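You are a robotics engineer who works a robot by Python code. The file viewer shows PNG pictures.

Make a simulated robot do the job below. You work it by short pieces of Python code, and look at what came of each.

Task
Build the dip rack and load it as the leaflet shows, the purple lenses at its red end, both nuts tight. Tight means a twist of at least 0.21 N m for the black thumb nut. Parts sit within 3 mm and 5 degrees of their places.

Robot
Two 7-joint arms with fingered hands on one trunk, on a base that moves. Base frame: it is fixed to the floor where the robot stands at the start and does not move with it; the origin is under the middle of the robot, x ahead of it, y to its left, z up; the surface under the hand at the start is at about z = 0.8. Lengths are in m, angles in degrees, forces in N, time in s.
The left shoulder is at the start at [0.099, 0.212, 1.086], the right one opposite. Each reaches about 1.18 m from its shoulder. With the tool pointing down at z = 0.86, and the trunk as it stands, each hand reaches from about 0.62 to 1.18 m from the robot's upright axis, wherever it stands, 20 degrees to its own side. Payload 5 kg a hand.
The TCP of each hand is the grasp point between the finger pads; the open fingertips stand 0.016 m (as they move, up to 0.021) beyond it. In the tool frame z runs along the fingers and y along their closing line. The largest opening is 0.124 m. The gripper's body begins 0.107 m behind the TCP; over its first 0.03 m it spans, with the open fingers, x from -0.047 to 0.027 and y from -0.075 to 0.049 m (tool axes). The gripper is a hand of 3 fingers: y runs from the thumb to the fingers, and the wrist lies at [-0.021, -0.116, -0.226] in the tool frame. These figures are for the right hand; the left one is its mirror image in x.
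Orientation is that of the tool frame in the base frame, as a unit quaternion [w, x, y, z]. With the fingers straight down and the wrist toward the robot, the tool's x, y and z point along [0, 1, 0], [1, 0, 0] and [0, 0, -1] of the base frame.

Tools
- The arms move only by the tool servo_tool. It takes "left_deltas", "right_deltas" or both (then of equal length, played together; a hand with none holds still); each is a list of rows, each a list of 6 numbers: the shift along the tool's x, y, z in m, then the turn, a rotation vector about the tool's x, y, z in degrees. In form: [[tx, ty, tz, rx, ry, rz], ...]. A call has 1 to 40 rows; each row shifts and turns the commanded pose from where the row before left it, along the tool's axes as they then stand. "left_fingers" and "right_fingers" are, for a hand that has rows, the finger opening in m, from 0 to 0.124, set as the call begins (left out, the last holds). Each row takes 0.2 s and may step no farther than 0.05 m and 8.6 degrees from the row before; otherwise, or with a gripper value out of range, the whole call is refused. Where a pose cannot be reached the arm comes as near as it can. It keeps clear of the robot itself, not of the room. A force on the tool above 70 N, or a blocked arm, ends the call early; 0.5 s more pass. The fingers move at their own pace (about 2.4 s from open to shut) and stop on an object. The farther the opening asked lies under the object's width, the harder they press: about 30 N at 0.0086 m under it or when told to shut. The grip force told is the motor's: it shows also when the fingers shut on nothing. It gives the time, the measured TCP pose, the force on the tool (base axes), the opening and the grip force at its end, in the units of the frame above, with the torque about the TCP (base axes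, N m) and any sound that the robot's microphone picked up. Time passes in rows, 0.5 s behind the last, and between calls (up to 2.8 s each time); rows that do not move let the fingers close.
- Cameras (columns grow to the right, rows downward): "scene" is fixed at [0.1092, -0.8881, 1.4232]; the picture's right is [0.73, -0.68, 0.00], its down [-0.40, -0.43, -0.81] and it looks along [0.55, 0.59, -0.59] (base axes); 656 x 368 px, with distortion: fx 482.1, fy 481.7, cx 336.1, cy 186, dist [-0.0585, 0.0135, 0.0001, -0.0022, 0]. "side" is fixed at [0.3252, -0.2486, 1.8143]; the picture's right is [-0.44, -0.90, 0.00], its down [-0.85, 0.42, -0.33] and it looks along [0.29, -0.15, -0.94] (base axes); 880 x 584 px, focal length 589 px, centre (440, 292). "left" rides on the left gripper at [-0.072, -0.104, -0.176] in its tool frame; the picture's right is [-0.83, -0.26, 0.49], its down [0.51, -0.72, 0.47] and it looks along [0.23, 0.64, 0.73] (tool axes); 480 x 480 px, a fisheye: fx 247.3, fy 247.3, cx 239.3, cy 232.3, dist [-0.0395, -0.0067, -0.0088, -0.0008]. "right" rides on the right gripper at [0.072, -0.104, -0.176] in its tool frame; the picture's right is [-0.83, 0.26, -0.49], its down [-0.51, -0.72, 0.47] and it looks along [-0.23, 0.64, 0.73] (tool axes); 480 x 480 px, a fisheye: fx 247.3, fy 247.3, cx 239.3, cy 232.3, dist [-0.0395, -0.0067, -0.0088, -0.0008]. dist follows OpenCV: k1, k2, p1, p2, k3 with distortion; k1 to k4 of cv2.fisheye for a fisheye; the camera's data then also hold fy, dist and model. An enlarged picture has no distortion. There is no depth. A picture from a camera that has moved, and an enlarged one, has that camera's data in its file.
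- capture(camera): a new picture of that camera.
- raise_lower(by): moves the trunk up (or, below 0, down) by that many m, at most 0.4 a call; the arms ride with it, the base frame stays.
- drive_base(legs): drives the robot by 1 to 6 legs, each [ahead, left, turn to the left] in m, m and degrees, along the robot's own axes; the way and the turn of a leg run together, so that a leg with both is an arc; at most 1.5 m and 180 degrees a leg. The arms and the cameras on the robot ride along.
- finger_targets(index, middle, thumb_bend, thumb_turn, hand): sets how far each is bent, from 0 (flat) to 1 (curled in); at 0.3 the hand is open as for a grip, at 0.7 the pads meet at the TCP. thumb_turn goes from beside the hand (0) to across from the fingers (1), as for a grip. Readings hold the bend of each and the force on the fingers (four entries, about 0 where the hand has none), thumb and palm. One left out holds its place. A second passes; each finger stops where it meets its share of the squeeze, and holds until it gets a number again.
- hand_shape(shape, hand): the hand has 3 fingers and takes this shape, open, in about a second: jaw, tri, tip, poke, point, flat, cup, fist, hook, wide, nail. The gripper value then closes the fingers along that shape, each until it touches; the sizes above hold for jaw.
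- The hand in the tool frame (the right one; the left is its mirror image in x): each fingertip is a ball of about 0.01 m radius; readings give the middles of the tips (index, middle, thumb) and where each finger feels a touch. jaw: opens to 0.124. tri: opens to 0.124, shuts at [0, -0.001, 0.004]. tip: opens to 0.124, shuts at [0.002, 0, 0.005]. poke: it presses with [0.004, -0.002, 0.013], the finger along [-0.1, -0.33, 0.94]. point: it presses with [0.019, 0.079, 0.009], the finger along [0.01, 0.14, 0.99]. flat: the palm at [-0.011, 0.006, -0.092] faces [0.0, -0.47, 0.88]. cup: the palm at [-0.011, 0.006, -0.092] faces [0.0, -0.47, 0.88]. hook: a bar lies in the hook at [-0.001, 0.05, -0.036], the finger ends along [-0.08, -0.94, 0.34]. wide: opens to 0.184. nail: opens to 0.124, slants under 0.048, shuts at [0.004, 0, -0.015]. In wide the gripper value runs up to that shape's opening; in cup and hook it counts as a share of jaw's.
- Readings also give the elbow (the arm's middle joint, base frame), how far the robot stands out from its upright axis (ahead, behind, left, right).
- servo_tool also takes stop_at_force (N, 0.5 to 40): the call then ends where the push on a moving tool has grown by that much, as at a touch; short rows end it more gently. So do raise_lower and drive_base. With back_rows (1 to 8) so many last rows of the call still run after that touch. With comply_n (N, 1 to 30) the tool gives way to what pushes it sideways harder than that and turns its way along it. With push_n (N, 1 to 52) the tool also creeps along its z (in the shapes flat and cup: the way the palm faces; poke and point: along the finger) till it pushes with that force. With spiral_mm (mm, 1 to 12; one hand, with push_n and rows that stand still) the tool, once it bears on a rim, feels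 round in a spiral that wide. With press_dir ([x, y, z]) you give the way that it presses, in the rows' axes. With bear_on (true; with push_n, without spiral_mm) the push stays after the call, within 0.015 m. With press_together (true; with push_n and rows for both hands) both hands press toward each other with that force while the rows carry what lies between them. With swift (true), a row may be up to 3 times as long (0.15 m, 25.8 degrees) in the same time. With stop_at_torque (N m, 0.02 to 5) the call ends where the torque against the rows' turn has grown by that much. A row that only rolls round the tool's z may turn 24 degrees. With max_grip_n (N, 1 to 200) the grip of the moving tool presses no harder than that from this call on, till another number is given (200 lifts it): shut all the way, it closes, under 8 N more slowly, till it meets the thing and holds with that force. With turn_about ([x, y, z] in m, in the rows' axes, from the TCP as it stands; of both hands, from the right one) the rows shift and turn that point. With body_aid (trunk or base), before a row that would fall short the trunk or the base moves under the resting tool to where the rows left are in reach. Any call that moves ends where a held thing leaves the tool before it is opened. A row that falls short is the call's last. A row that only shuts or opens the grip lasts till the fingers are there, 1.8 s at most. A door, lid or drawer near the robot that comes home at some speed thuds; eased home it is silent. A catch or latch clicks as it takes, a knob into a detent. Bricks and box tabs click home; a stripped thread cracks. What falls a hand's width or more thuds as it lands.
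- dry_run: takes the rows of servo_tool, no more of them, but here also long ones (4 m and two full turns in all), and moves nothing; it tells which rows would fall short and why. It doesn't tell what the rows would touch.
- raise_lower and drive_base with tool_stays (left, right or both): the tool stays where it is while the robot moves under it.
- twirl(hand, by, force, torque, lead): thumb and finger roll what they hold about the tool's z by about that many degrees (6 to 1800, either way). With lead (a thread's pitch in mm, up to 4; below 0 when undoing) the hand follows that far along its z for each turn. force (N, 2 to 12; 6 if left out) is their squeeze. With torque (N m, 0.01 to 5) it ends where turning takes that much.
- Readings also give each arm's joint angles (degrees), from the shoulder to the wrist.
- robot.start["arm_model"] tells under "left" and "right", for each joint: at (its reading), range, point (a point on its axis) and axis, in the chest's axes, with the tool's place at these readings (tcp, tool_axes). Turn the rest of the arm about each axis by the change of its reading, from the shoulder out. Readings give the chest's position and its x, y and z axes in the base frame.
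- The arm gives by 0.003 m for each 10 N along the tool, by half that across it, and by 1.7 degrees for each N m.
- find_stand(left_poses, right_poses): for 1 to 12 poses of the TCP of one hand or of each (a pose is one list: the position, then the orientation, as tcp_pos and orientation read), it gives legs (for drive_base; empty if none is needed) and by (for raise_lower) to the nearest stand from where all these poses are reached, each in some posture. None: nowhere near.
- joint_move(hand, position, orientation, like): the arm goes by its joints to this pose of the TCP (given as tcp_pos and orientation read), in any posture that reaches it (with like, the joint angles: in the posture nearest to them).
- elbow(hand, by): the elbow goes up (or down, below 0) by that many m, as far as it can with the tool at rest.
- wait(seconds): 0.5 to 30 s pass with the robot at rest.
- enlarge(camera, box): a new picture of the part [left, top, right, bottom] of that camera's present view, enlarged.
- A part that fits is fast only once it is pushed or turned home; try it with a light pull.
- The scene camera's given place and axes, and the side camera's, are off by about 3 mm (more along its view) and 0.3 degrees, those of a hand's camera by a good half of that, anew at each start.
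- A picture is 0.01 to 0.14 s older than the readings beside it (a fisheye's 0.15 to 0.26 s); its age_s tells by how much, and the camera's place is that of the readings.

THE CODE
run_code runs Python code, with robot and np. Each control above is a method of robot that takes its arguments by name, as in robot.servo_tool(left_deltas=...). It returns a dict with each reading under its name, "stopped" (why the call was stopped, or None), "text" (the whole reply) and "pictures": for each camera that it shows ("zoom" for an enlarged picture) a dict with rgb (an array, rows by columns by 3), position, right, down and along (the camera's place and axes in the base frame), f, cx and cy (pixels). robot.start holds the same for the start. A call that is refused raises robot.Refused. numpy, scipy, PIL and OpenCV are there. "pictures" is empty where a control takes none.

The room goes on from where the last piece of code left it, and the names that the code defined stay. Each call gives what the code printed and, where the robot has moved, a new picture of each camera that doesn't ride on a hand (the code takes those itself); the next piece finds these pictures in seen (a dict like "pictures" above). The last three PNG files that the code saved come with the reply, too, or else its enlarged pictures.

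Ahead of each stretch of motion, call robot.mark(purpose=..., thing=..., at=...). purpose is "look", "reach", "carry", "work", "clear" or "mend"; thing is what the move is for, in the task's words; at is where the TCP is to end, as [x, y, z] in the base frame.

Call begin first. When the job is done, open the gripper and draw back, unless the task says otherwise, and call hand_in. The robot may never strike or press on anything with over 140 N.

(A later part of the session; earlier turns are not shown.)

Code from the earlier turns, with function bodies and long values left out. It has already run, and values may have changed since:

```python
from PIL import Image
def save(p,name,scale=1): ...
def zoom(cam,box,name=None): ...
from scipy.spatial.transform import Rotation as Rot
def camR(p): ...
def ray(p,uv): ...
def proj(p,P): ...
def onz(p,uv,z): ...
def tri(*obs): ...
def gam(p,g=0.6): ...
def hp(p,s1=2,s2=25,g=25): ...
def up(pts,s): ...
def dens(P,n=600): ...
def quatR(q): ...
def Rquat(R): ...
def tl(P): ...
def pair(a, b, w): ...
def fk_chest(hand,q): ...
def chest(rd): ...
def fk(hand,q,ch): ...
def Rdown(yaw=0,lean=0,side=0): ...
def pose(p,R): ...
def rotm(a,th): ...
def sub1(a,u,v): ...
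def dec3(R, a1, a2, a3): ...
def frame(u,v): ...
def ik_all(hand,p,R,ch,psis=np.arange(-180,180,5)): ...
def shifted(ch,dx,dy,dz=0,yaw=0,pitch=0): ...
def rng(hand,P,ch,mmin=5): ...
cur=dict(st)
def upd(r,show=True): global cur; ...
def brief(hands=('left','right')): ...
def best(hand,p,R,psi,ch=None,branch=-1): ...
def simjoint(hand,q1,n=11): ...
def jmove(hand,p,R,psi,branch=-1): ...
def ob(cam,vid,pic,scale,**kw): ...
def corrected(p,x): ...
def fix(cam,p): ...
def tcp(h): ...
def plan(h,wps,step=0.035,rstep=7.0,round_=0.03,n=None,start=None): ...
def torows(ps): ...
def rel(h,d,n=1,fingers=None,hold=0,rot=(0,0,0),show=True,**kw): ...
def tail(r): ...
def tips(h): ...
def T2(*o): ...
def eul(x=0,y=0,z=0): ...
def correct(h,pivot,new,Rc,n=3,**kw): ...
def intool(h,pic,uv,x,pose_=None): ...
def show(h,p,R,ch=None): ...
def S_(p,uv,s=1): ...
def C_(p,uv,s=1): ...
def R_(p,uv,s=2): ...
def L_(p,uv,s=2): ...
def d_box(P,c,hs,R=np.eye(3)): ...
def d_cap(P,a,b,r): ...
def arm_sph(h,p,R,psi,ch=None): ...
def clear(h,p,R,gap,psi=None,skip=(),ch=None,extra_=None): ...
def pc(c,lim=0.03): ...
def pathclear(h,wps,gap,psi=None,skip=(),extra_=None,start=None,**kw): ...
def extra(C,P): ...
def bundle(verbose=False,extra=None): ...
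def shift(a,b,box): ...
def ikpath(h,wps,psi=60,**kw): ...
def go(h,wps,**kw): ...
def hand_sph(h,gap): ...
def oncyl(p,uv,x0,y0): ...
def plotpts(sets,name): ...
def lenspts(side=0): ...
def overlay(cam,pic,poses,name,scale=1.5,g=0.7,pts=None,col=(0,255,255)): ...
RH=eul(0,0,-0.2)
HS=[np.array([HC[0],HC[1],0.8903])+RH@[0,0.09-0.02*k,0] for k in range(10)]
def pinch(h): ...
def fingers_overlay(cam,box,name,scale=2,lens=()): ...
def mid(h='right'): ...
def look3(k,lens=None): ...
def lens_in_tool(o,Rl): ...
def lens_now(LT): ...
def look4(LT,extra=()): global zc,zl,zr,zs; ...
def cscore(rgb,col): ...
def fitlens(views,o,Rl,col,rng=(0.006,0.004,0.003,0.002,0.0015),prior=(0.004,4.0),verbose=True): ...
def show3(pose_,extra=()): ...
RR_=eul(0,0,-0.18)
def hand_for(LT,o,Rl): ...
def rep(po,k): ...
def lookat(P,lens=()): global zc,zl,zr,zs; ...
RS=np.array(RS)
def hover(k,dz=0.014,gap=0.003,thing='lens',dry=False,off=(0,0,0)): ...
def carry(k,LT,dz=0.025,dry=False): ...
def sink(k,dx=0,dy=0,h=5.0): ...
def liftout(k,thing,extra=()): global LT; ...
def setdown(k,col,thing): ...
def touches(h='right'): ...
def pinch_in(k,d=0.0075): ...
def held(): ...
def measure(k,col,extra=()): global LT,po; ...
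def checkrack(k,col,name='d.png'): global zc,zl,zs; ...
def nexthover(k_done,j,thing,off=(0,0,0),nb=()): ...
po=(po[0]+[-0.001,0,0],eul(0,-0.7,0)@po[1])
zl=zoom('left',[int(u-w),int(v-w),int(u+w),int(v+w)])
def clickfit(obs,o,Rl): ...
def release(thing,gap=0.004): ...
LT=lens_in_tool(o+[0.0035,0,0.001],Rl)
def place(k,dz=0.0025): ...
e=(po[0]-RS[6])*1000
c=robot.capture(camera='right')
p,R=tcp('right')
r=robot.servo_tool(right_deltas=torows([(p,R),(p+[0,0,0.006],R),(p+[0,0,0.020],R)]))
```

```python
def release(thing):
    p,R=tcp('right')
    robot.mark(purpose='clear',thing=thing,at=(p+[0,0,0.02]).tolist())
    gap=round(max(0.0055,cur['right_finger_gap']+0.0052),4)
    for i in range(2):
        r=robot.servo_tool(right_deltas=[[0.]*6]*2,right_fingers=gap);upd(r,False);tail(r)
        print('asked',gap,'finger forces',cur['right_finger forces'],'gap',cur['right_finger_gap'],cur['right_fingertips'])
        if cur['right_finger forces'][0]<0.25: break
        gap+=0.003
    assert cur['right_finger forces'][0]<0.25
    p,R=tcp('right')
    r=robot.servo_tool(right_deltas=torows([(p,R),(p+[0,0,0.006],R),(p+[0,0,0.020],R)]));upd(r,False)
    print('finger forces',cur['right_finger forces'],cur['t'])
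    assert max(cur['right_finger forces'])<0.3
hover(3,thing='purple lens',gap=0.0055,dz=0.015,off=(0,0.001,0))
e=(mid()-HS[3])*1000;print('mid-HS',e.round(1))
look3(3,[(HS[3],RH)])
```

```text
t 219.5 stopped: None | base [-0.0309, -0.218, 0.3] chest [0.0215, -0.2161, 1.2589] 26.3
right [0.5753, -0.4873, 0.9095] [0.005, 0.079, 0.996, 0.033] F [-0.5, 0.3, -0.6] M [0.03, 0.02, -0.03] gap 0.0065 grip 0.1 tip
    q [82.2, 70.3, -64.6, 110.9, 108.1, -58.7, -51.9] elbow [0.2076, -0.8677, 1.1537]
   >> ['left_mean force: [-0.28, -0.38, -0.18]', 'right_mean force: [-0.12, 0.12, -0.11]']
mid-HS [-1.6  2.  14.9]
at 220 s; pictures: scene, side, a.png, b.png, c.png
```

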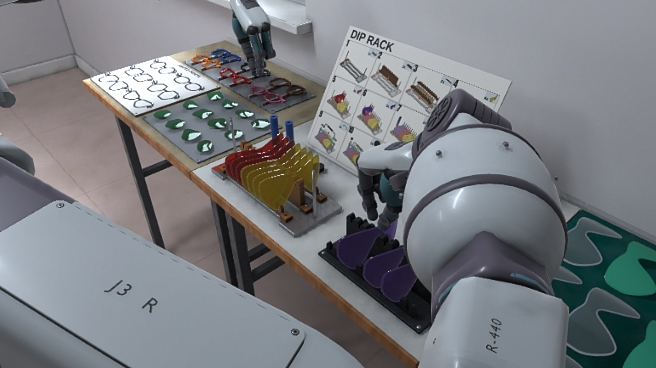

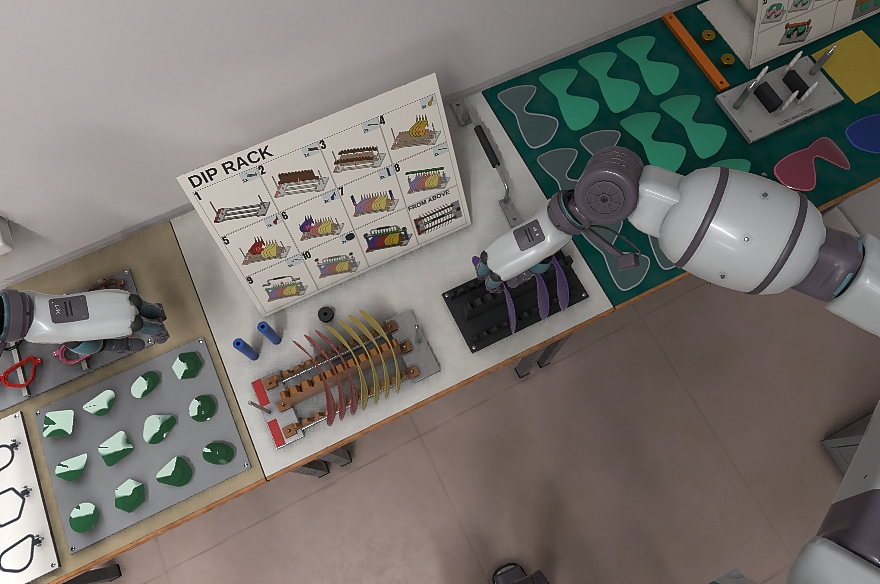

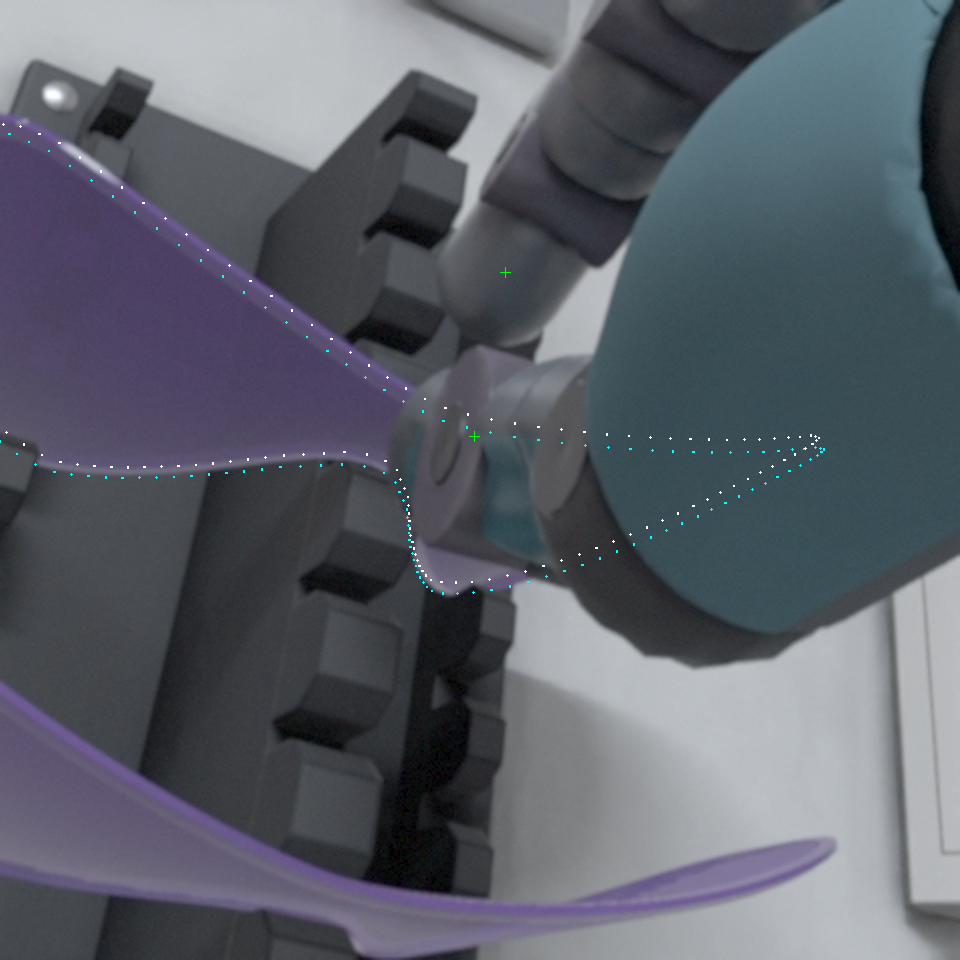

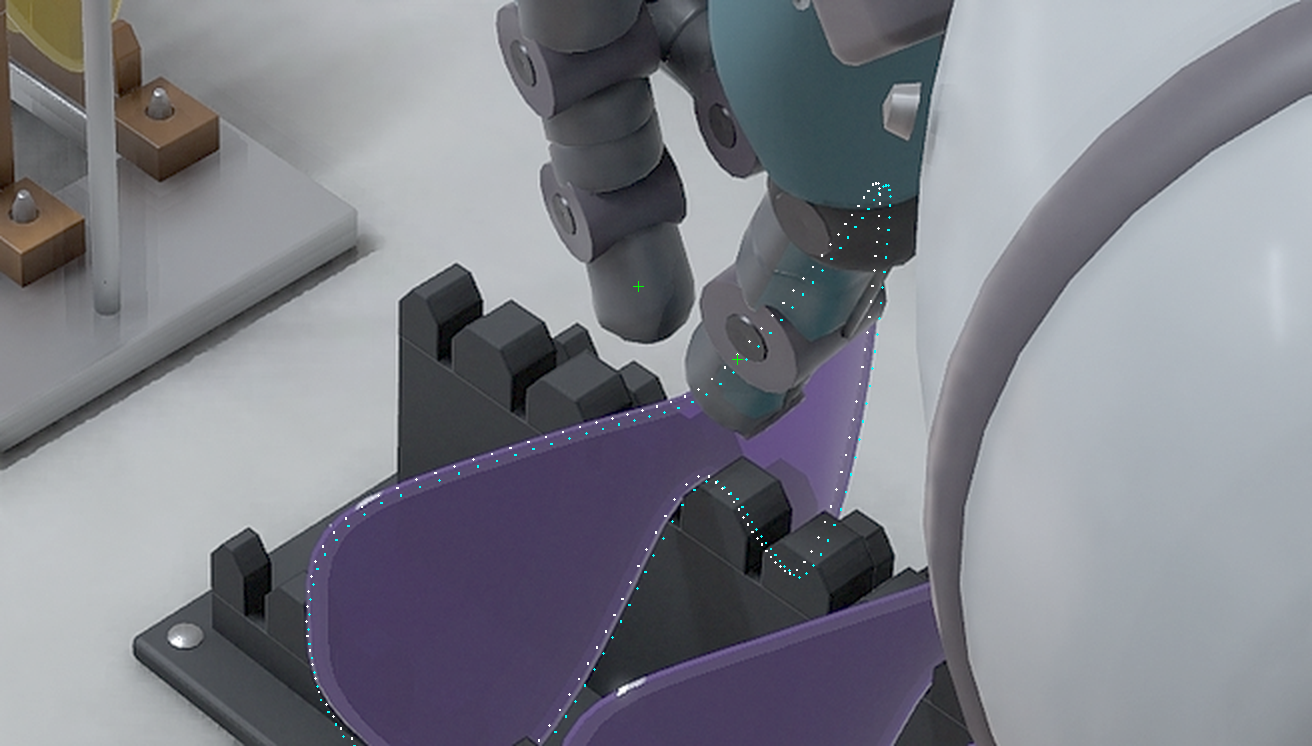

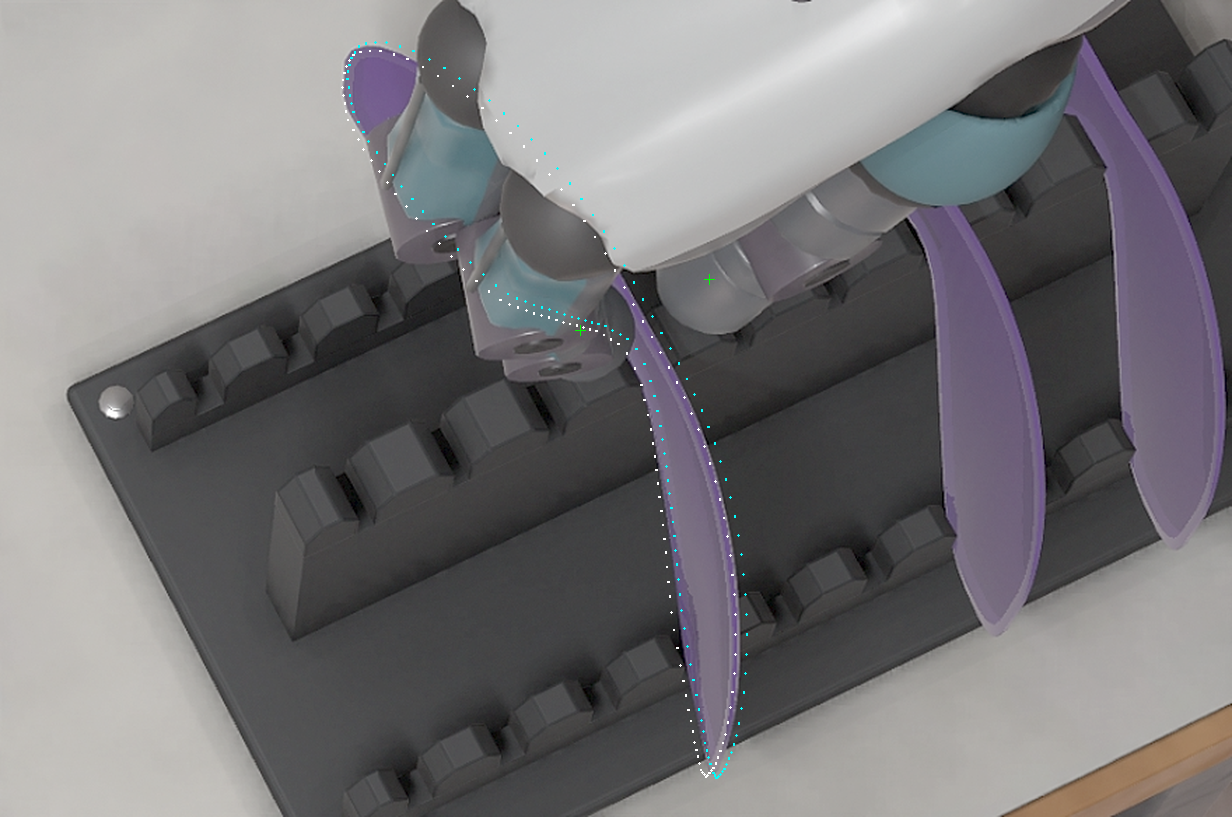

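```python
sink(3,0.0016,-0.002,h=2.7)
assert (mid()-HS[3])[2]<0.0045
liftout(7,'purple lens');held()
carry(7,LT);held()
measure(7,'P')
```

```text
t 220.8 stopped: None | base [-0.0308, -0.218, 0.3] chest [0.0216, -0.2161, 1.2589] 26.3
right [0.5764, -0.4889, 0.8967] [0.005, 0.079, 0.996, 0.033] F [0.2, -0.2, -0.7] M [-0.01, -0.01, -0.02] gap 0.0065 grip 0.1 tip
    q [81.3, 70.0, -64.8, 110.2, 107.8, -58.0, -52.8] elbow [0.2081, -0.8648, 1.1524]
mid-HS [-0.5  0.4  2.1] [0.0, 0.0, 0.0, 0.0, 0.1, 0.0]
t 222.9 stopped: None | base [-0.0308, -0.218, 0.3] chest [0.0214, -0.216, 1.2589] 26.3
right [0.577, -0.4876, 0.9252] [0.006, 0.079, 0.996, 0.033] F [-0.1, 0.7, 0.7] M [0.02, -0.01, -0.01] gap 0.0002 grip 10.2 tip
    q [82.8, 70.4, -63.3, 111.2, 108.4, -60.1, -51.0] elbow [0.2102, -0.8678, 1.1579]
   >> ['right_touch: [[0.0022, 0.0011, 0.0052], -, [0.0008, -0.0021, 0.0047]]']
right tips tool [[0.0027, 0.0068, 0.0068], [-0.0129, -0.0033, -0.0707], [-0.0004, -0.0082, 0.0039]] 
   base [[0.5755, -0.48, 0.9189], [0.588, -0.4975, 0.9956], [0.5762, -0.4955, 0.9208]] forces [11.1, 0.1, 0.0, 0.0, 11.2, 0.0]
t 227.1 stopped: None | base [-0.0308, -0.218, 0.3] chest [0.0219, -0.2178, 1.2586] 26.2
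right [0.575, -0.137, 0.9245] [0.001, 0.093, 0.995, 0.029] F [0.7, 1.8, -0.5] M [0.04, 0.02, 0.01] gap 0.0002 grip 9.5 tip
    q [92.0, 35.7, -74.6, 113.1, 76.7, -58.1, -6.6] elbow [0.4174, -0.6779, 1.0928]
   >> ['left_mean force: [-0.14, -0.14, -0.07]', 'right_mean force: [0.06, -0.09, -0.69]', 'right_touch: [[0.0023, 0.0005, 0.0069], -, [0.002, -0.0015, 0.0076]]']
fit n [ 80 167  90  86] med mm [0.52, 0.52, 1.12, 0.61] shift [ 0.2 -1.2 -0.3] rot [-0.6  0.3 -0.1]
vs slot 7 mm [ 0.7 -3.  22. ] rot [-0.8  0.5  0.2]
LT [ 1.3 -1.6  6.2]
at 227 s; pictures: scene, side, a.png, b.png, c.png
```

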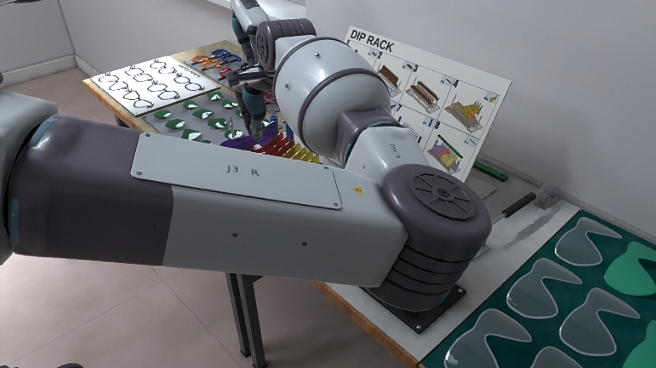

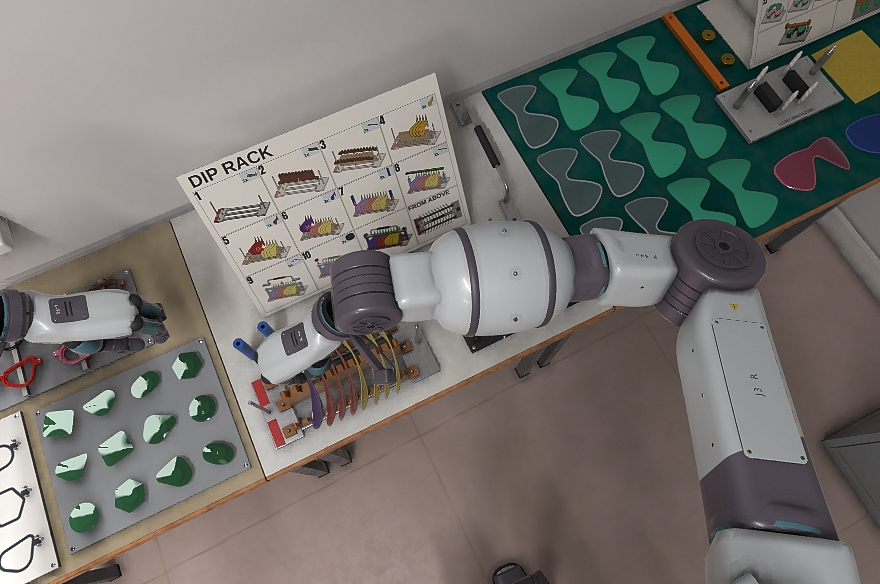

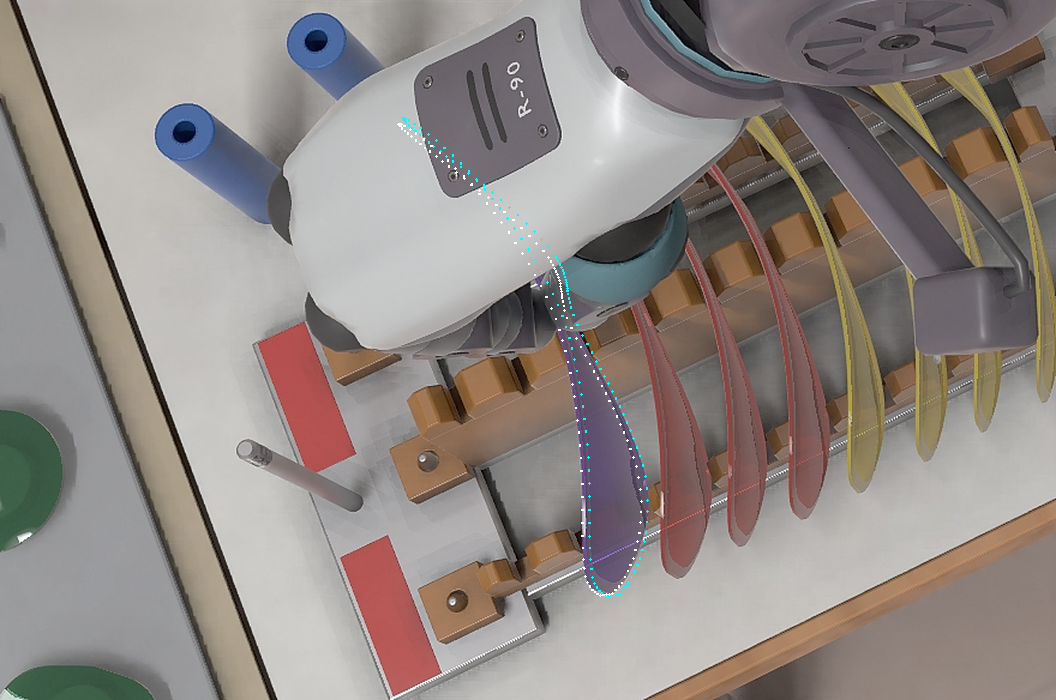

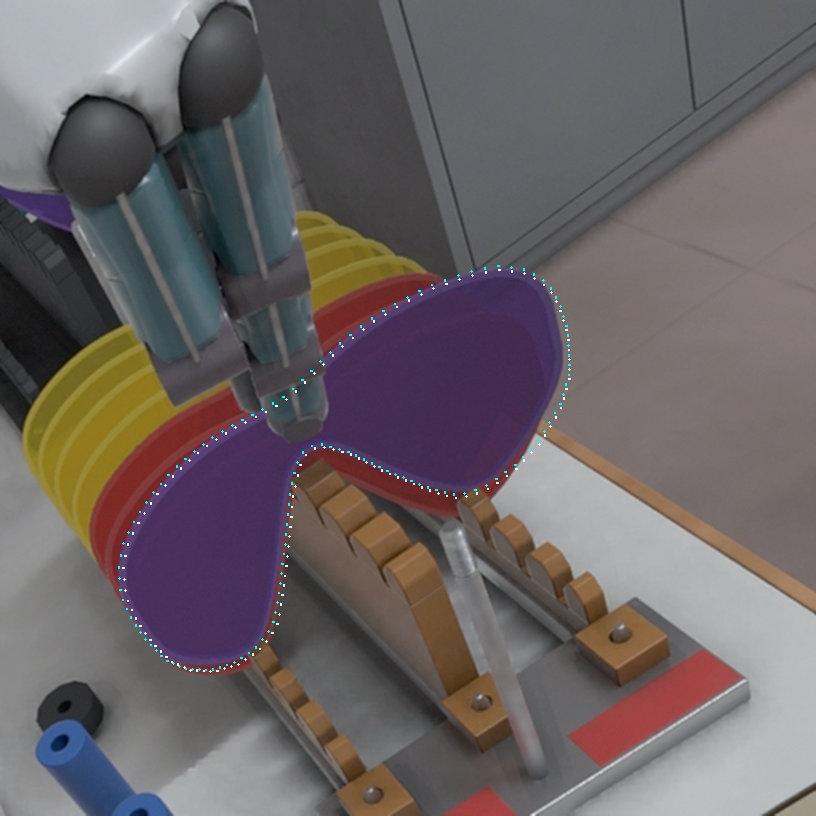

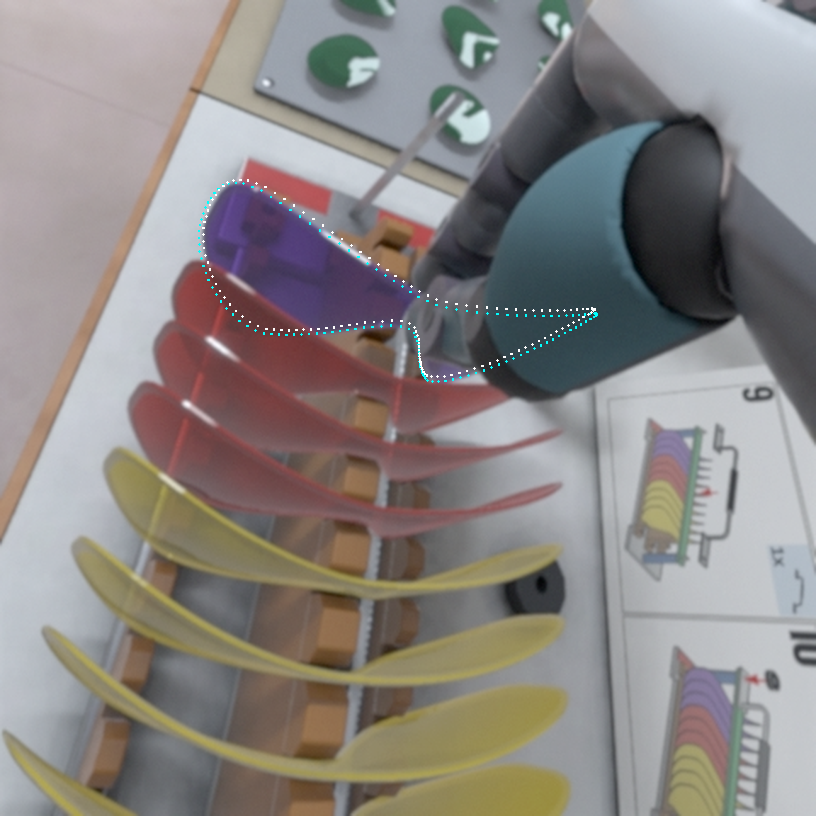

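```python
setdown(7,'P','purple lens')
q=checkrack(7,'P');e=(q[0]-RS[7])*1000;assert np.abs(e).max()<3.2
hover(6,thing='purple lens',gap=None,dz=0.015,off=(0,-0.0005,0))
print('mid-HS',((mid()-HS[6])*1000).round(1));tips('right')
q=checkrack(7,'P');look3(6,[(HS[6],RH)]);Image.open('d.png').save('a.png')
```

```text
t 228.9 stopped: None | base [-0.0308, -0.218, 0.3] chest [0.0219, -0.2177, 1.2585] 26.2
right [0.5747, -0.1322, 0.905] [0.006, 0.093, 0.995, 0.035] F [0.0, -0.7, 0.4] M [-0.03, -0.02, 0.0] gap 0.0002 grip 9.5 tip
    q [90.2, 35.6, -75.1, 113.0, 74.5, -56.3, -6.9] elbow [0.4156, -0.6801, 1.0788]
   >> ['left_mean force: [-0.03, 0.1, 0.07]', 'right_mean force: [0.46, -1.13, 0.04]', 'right_touch: [[0.0021, 0.0006, 0.0072], -, [0.0014, -0.0006, 0.0068]]']
fit n [ 83 171  55  61] med mm [0.38, 0.44, 0.8, 0.68] shift [-0.6  0.1 -0.5] rot [-2.4 -0.6 -0.4]
vs slot 7 mm [-0.1  1.9  2. ] rot [-2.5 -0.7 -0.2]
LT [ 2.  -1.7  6.7]
   >> ['left_mean force: [0.01, -0.41, 0.01]', 'right_mean force: [0.26, 0.33, 0.18]', 'right_touch: [-, -, [-0.0013, -0.0221, 0.0093]]']
asked 0.0055 finger forces [0.0, 0.1, 0.1, 0.0, 1.5, 0.0] gap 0.0072 [[0.0033, 0.0133, 0.0056], [-0.0137, -0.0052, -0.0575], [0.0003, -0.0145, 0.0037]]
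finger forces [0.0, 0.0, 0.0, 0.0, 0.0, 0.0] 231.4
fit n [ 93 177] med mm [0.26, 0.34] shift [ 0.   0.4 -0.4] rot [-2.  -0.4  0. ]
vs slot 7 mm [ 0.   1.4 -0.4] rot [-2.  -0.4  0. ]
t 235.5 stopped: None | base [-0.0309, -0.218, 0.3] chest [0.0217, -0.2167, 1.2586] 26.3
right [0.5777, -0.5482, 0.9077] [0.0, 0.076, 0.997, 0.031] F [-0.3, -0.4, 0.6] M [0.0, 0.0, -0.02] gap 0.0041 grip 0.0 tip
    q [81.7, 73.5, -64.1, 106.4, 113.6, -61.7, -60.2] elbow [0.1859, -0.8803, 1.1656]
   >> ['left_mean force: [-0.23, -0.26, 0.52]', 'right_mean force: [-0.08, 0.24, -0.6]']
mid-HS [ 0.9  1.1 13.2]
right tips tool [[0.0033, 0.0133, 0.0056], [-0.0137, -0.0052, -0.0575], [-0.0005, -0.0136, 0.0045]] 
   base [[0.5765, -0.5342, 0.9029], [0.5902, -0.559, 0.9647], [0.5762, -0.5614, 0.9024]] forces [0.0, 0.0, 0.0, 0.1, 0.0, 0.0]
fit n [176 178] med mm [0.18, 0.39] shift [ 0.   0.3 -0.1] rot [-1.8 -0.4 -0. ]
vs slot 7 mm [ 0.   1.3 -0.1] rot [-1.8 -0.4 -0. ]
at 236 s; pictures: scene, side, b.png, c.png, a.png
```

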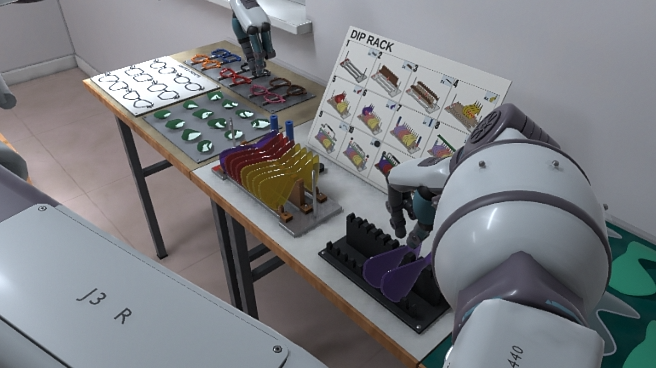

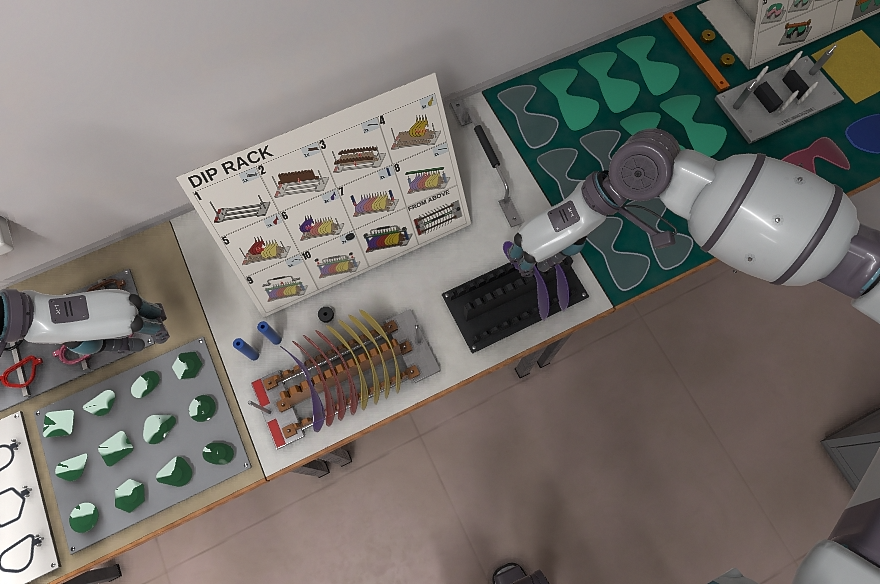

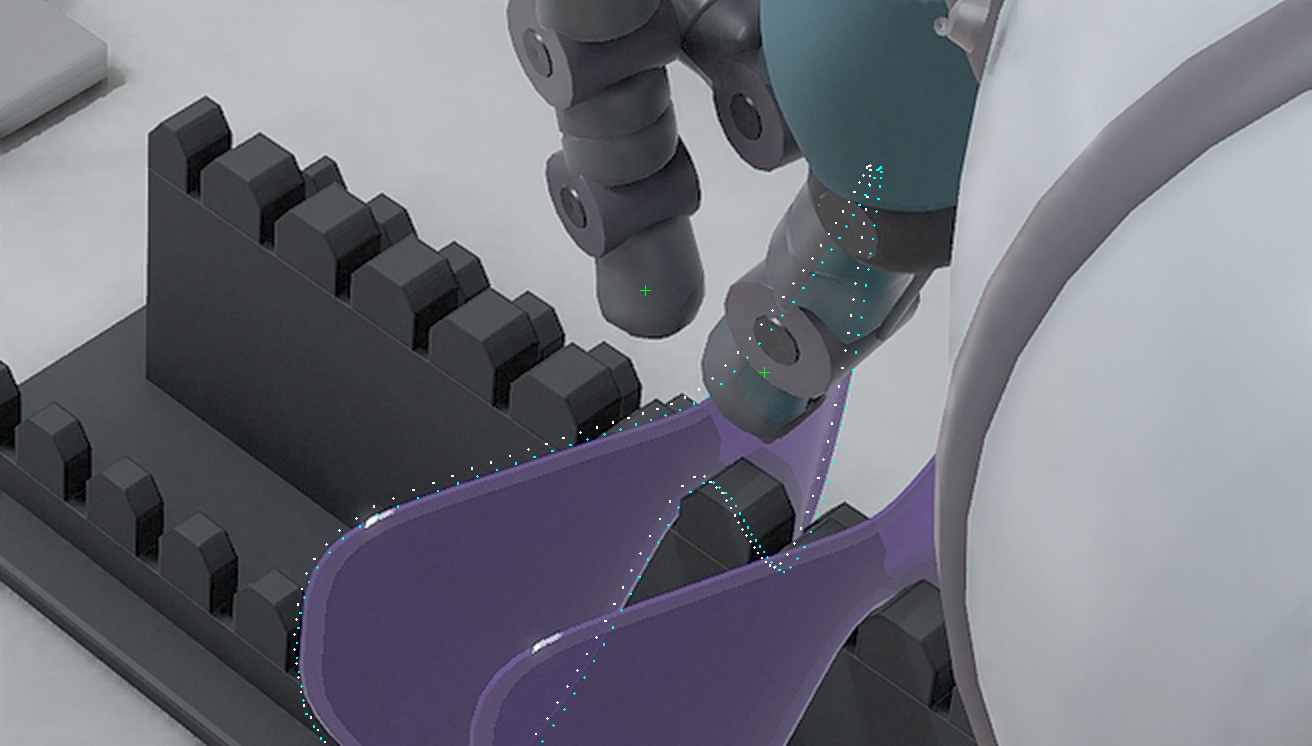

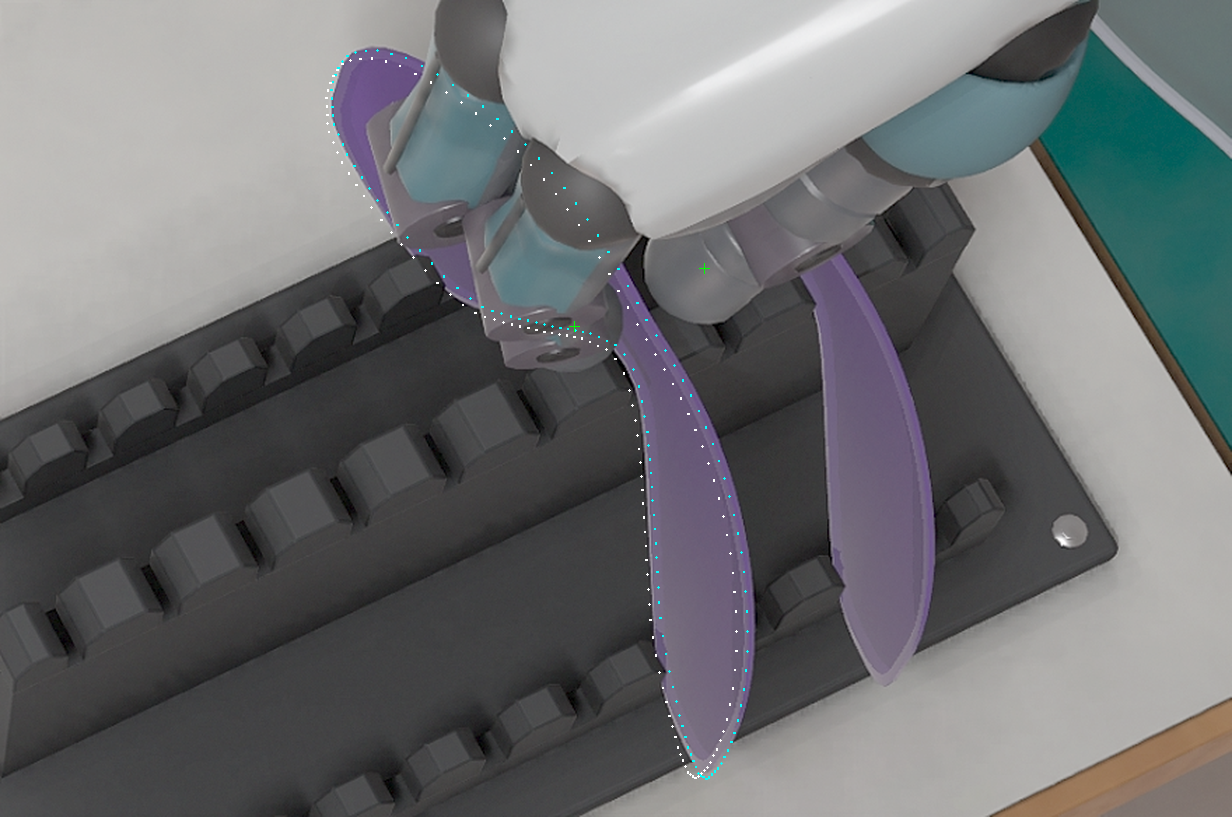

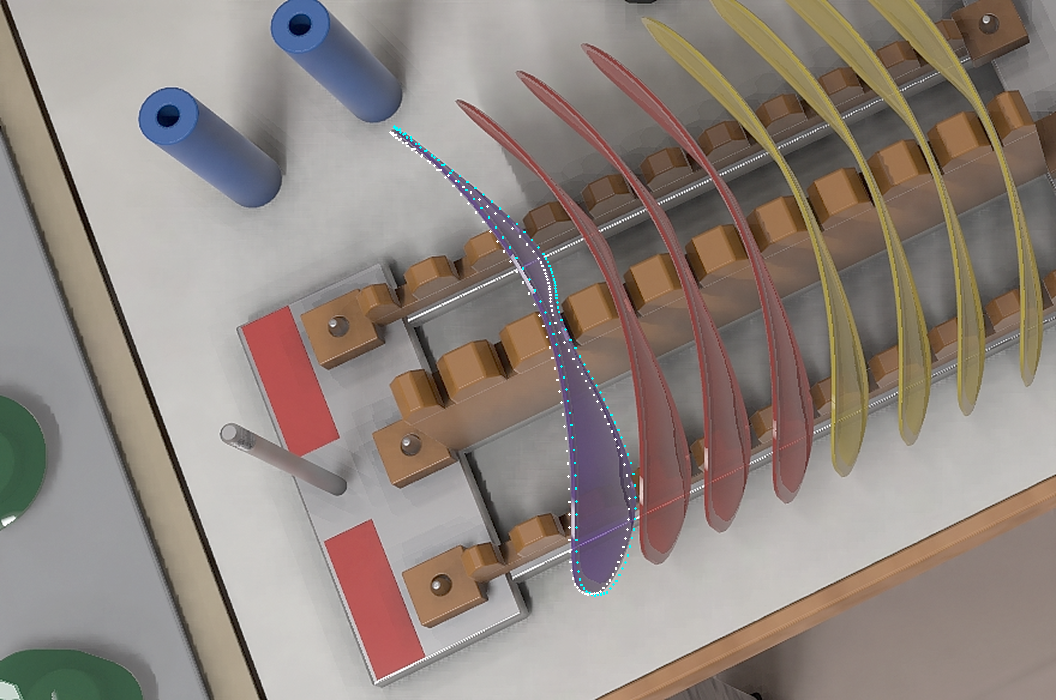

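```python
sink(6,-0.0006,-0.0026,h=1.3)
assert (mid()-HS[6])[2]<0.0045
liftout(8,'purple lens');held()
carry(8,LT);held()
measure(8,'P')
```

```text
t 236.8 stopped: None | base [-0.0308, -0.218, 0.3] chest [0.022, -0.2167, 1.2586] 26.4
right [0.5783, -0.5495, 0.8947] [0.0, 0.076, 0.997, 0.031] F [-0.7, -0.3, -0.2] M [0.01, -0.03, -0.02] gap 0.0041 grip 0.1 tip
    q [80.7, 73.3, -64.2, 105.8, 113.4, -61.1, -61.1] elbow [0.1875, -0.8776, 1.1669]
mid-HS [ 1.5 -0.2  0.2] [0.0, 0.0, 0.1, 0.0, 0.0, 0.0]
t 239.1 stopped: None | base [-0.0308, -0.2179, 0.3] chest [0.0217, -0.2166, 1.2586] 26.3
right [0.5783, -0.5501, 0.9251] [0.0, 0.077, 0.997, 0.031] F [-0.8, -0.3, -0.1] M [-0.01, -0.02, 0.02] gap 0.0 grip 10.3 tip
    q [82.1, 73.9, -62.6, 106.8, 114.0, -63.2, -59.3] elbow [0.1836, -0.8781, 1.1705]
   >> ['right_touch: [[0.003, -0.003, 0.0056], -, [0.0009, -0.0038, 0.0046]]']
right tips tool [[0.0042, 0.0051, 0.0053], [-0.0131, -0.004, -0.071], [-0.0005, -0.0123, 0.0033]] 
   base [[0.575, -0.5441, 0.9201], [0.5903, -0.5604, 0.9957], [0.5769, -0.5621, 0.921]] forces [11.4, 0.0, 0.0, 0.0, 11.5, 0.1]
t 243.9 stopped: None | base [-0.0308, -0.2179, 0.3] chest [0.0207, -0.2173, 1.26] 26.2
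right [0.5733, -0.1142, 0.9251] [0.002, 0.093, 0.995, 0.03] F [0.5, -0.3, -0.8] M [0.01, -0.02, 0.01] gap 0.0 grip 10.1 tip
    q [92.4, 33.5, -75.1, 112.6, 75.3, -58.0, -4.7] elbow [0.4271, -0.6628, 1.0921]
   >> ['left_mean force: [0.04, 0.16, -0.21]', 'right_mean force: [0.4, 0.04, -0.26]', 'right_touch: [[0.0022, -0.0012, 0.0055], -, [0.0028, -0.005, 0.0044]]']
Traceback (most recent call last):
  File "code140", line 4, in <module>
    carry(8,LT);held()
                ~~~~^^
  File "code112", line 4, in held
    assert ok,(t,f)
           ^^
AssertionError: ([[0.0022, -0.0012, 0.0055], None, [0.0028, -0.005, 0.0044]], [11.8, 0.1, 0.0, 0.0, 11.5, 0.0])
at 244 s; pictures: scene, side
```

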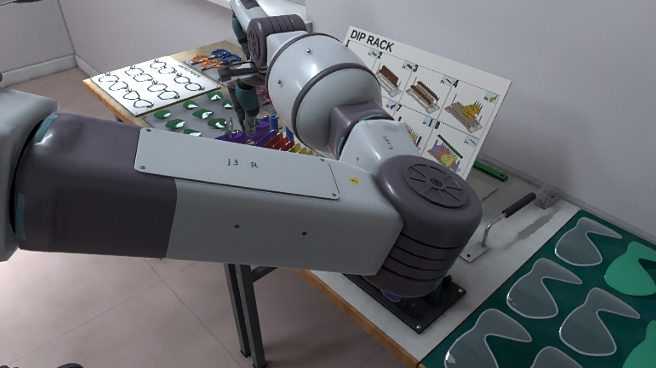

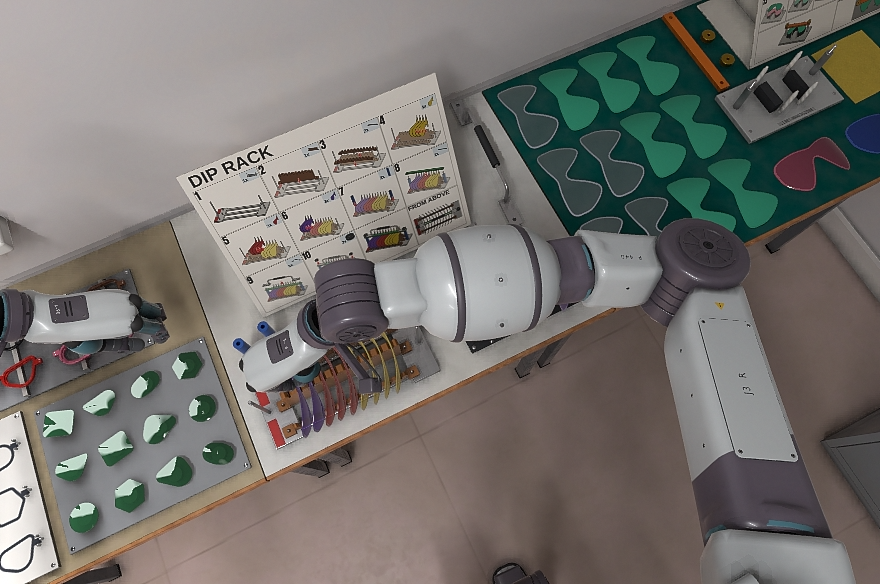

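```python
def held():
    t=touches();f=cur['right_finger forces']
    ok=t is not None and t[0] is not None and t[2] is not None and f[0]>6 and f[4]>6 and t[0][2]<0.009 and abs(t[0][1]-t[2][1])<0.006
    assert ok,(t,f)
LT=(LT[0]+[0,-0.003,-0.001],LT[1])
measure(8,'P')
```

```text
fit n [87 80 66 78] med mm [0.47, 0.24, 0.52, 0.77] shift [-1.5 -1.3  1.9] rot [ 2.6 -0.6  1.8]
vs slot 8 mm [-3.3 -3.4 25.6] rot [ 2.5 -0.5  2.1]
LT [ 3. -5.  3.]
at 244 s; pictures: a.png, b.png, c.png
```

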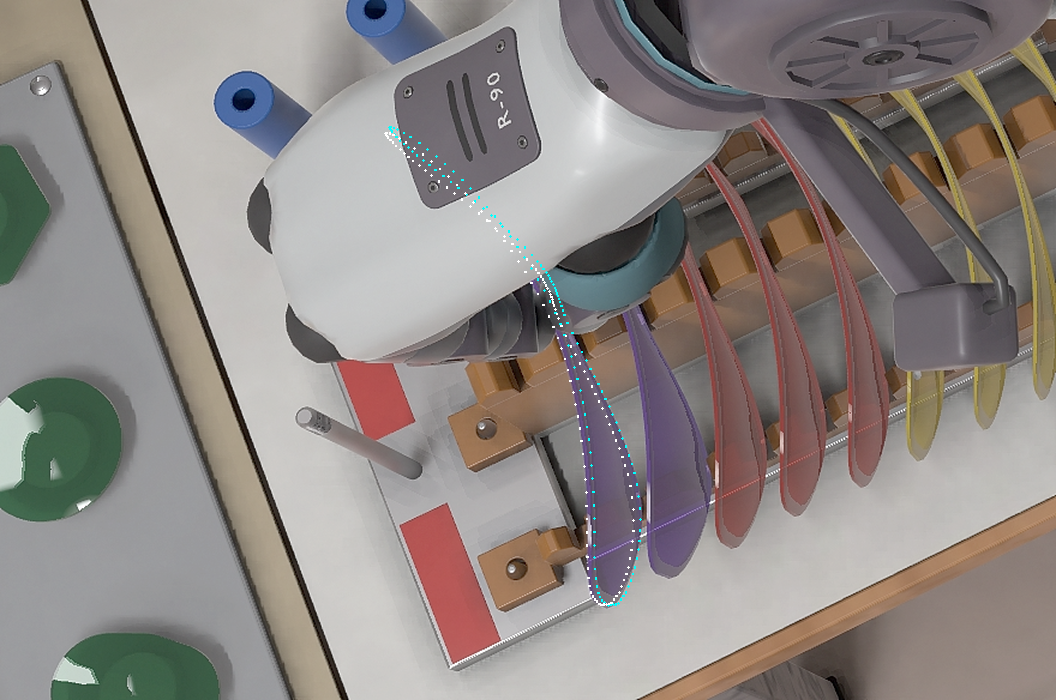

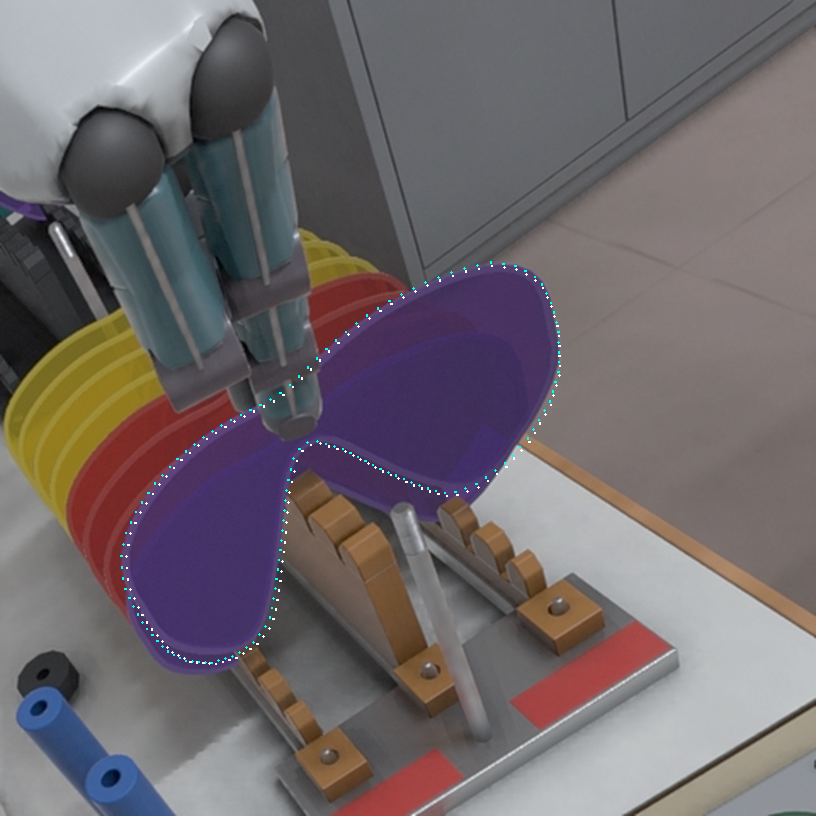

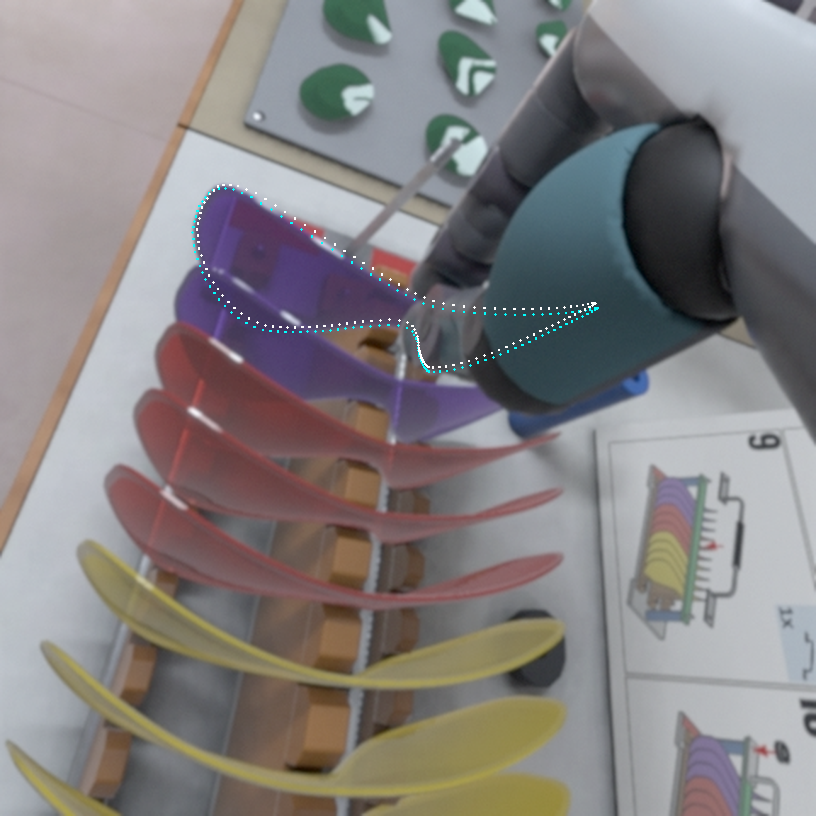

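```python
place(8,0.0035);measure(8,'P')
e=(po[0]-RS[8])*1000
assert abs(e[0])<2.2 and abs(e[1])<2.5 and e[2]<5.5, e
release('purple lens')
q=checkrack(8,'P');e=(q[0]-RS[8])*1000;assert np.abs(e).max()<3.2
hover(8,thing='purple lens',gap=None,dz=0.015,off=(0,0,0))
print('mid-HS',((mid()-HS[8])*1000).round(1));tips('right')
q=checkrack(8,'P');look3(8,[(HS[8],RH)]);Image.open('d.png').save('a.png')
```

```text
t 245.7 stopped: None | base [-0.0308, -0.218, 0.3] chest [0.0208, -0.2173, 1.2596] 26.2
right [0.5781, -0.1117, 0.9058] [0.002, 0.107, 0.994, 0.008] F [1.4, -1.6, 0.3] M [-0.03, -0.02, -0.01] gap 0.0 grip 10.0 tip
    q [92.8, 31.9, -77.4, 111.1, 72.5, -58.8, -1.9] elbow [0.4309, -0.6503, 1.0879]
   >> ['left_mean force: [0.12, -0.28, -0.39]', 'right_mean force: [-0.03, -0.49, 0.2]', 'right_touch: [[0.0032, -0.002, 0.0059], -, [0.0026, -0.004, 0.0049]]']
fit n [ 81 100  58  31] med mm [0.38, 0.53, 0.8, 0.84] shift [-0.9  1.1 -1.3] rot [-1.   0.7 -1.2]
vs slot 8 mm [0.5 0.2 5.2] rot [-1.   0.5 -0.7]
LT [ 4.1 -4.1  4.3]
   >> ['left_mean force: [0.01, -0.09, -0.05]', 'right_mean force: [0.04, 0.28, 0.22]', 'right_touch: [-, -, [-0.0012, -0.0246, 0.011]]']
asked 0.0055 finger forces [0.1, 0.0, 0.0, 0.0, 1.2, 0.0] gap 0.0093 [[0.0029, 0.0133, 0.0063], [-0.0139, -0.0049, -0.0584], [0.0003, -0.0171, 0.0032]]
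finger forces [0.1, 0.0, 0.0, 0.0, 0.0, 0.0] 248.2
fit n [ 80 100] med mm [0.16, 0.51] shift [ 0.1 -2.7  1.4] rot [ 0.9  0.3 -0.1]
vs slot 8 mm [ 0.1 -1.7  1.4] rot [ 0.9  0.3 -0.1]
t 252.8 stopped: None | base [-0.0309, -0.2179, 0.3] chest [0.0217, -0.2164, 1.2573] 26.4
right [0.5766, -0.5878, 0.9093] [0.0, 0.075, 0.997, 0.032] F [-0.3, 0.6, 0.0] M [0.02, 0.0, -0.01] gap 0.0046 grip 0.1 tip
    q [83.3, 76.1, -66.2, 103.7, 117.5, -62.9, -65.8] elbow [0.1752, -0.8838, 1.1822]
   >> ['left_mean force: [-0.06, -0.02, -0.17]', 'right_mean force: [0.03, 0.03, -0.1]']
mid-HS [-0.   1.5 14.8]
right tips tool [[0.0029, 0.0133, 0.0063], [-0.0135, -0.0052, -0.0565], [0.0002, -0.0147, 0.0036]] 
   base [[0.5758, -0.5738, 0.9039], [0.5889, -0.5986, 0.9653], [0.5742, -0.602, 0.9048]] forces [0.0, 0.0, 0.1, 0.0, 0.0, 0.0]
fit n [164  97] med mm [0.18, 0.47] shift [-0.6 -2.4  1.9] rot [ 0.3 -0.1 -0.1]
vs slot 8 mm [-0.6 -1.4  1.9] rot [ 0.3 -0.1 -0.1]
at 253 s; pictures: scene, side, b.png, c.png, a.png
```

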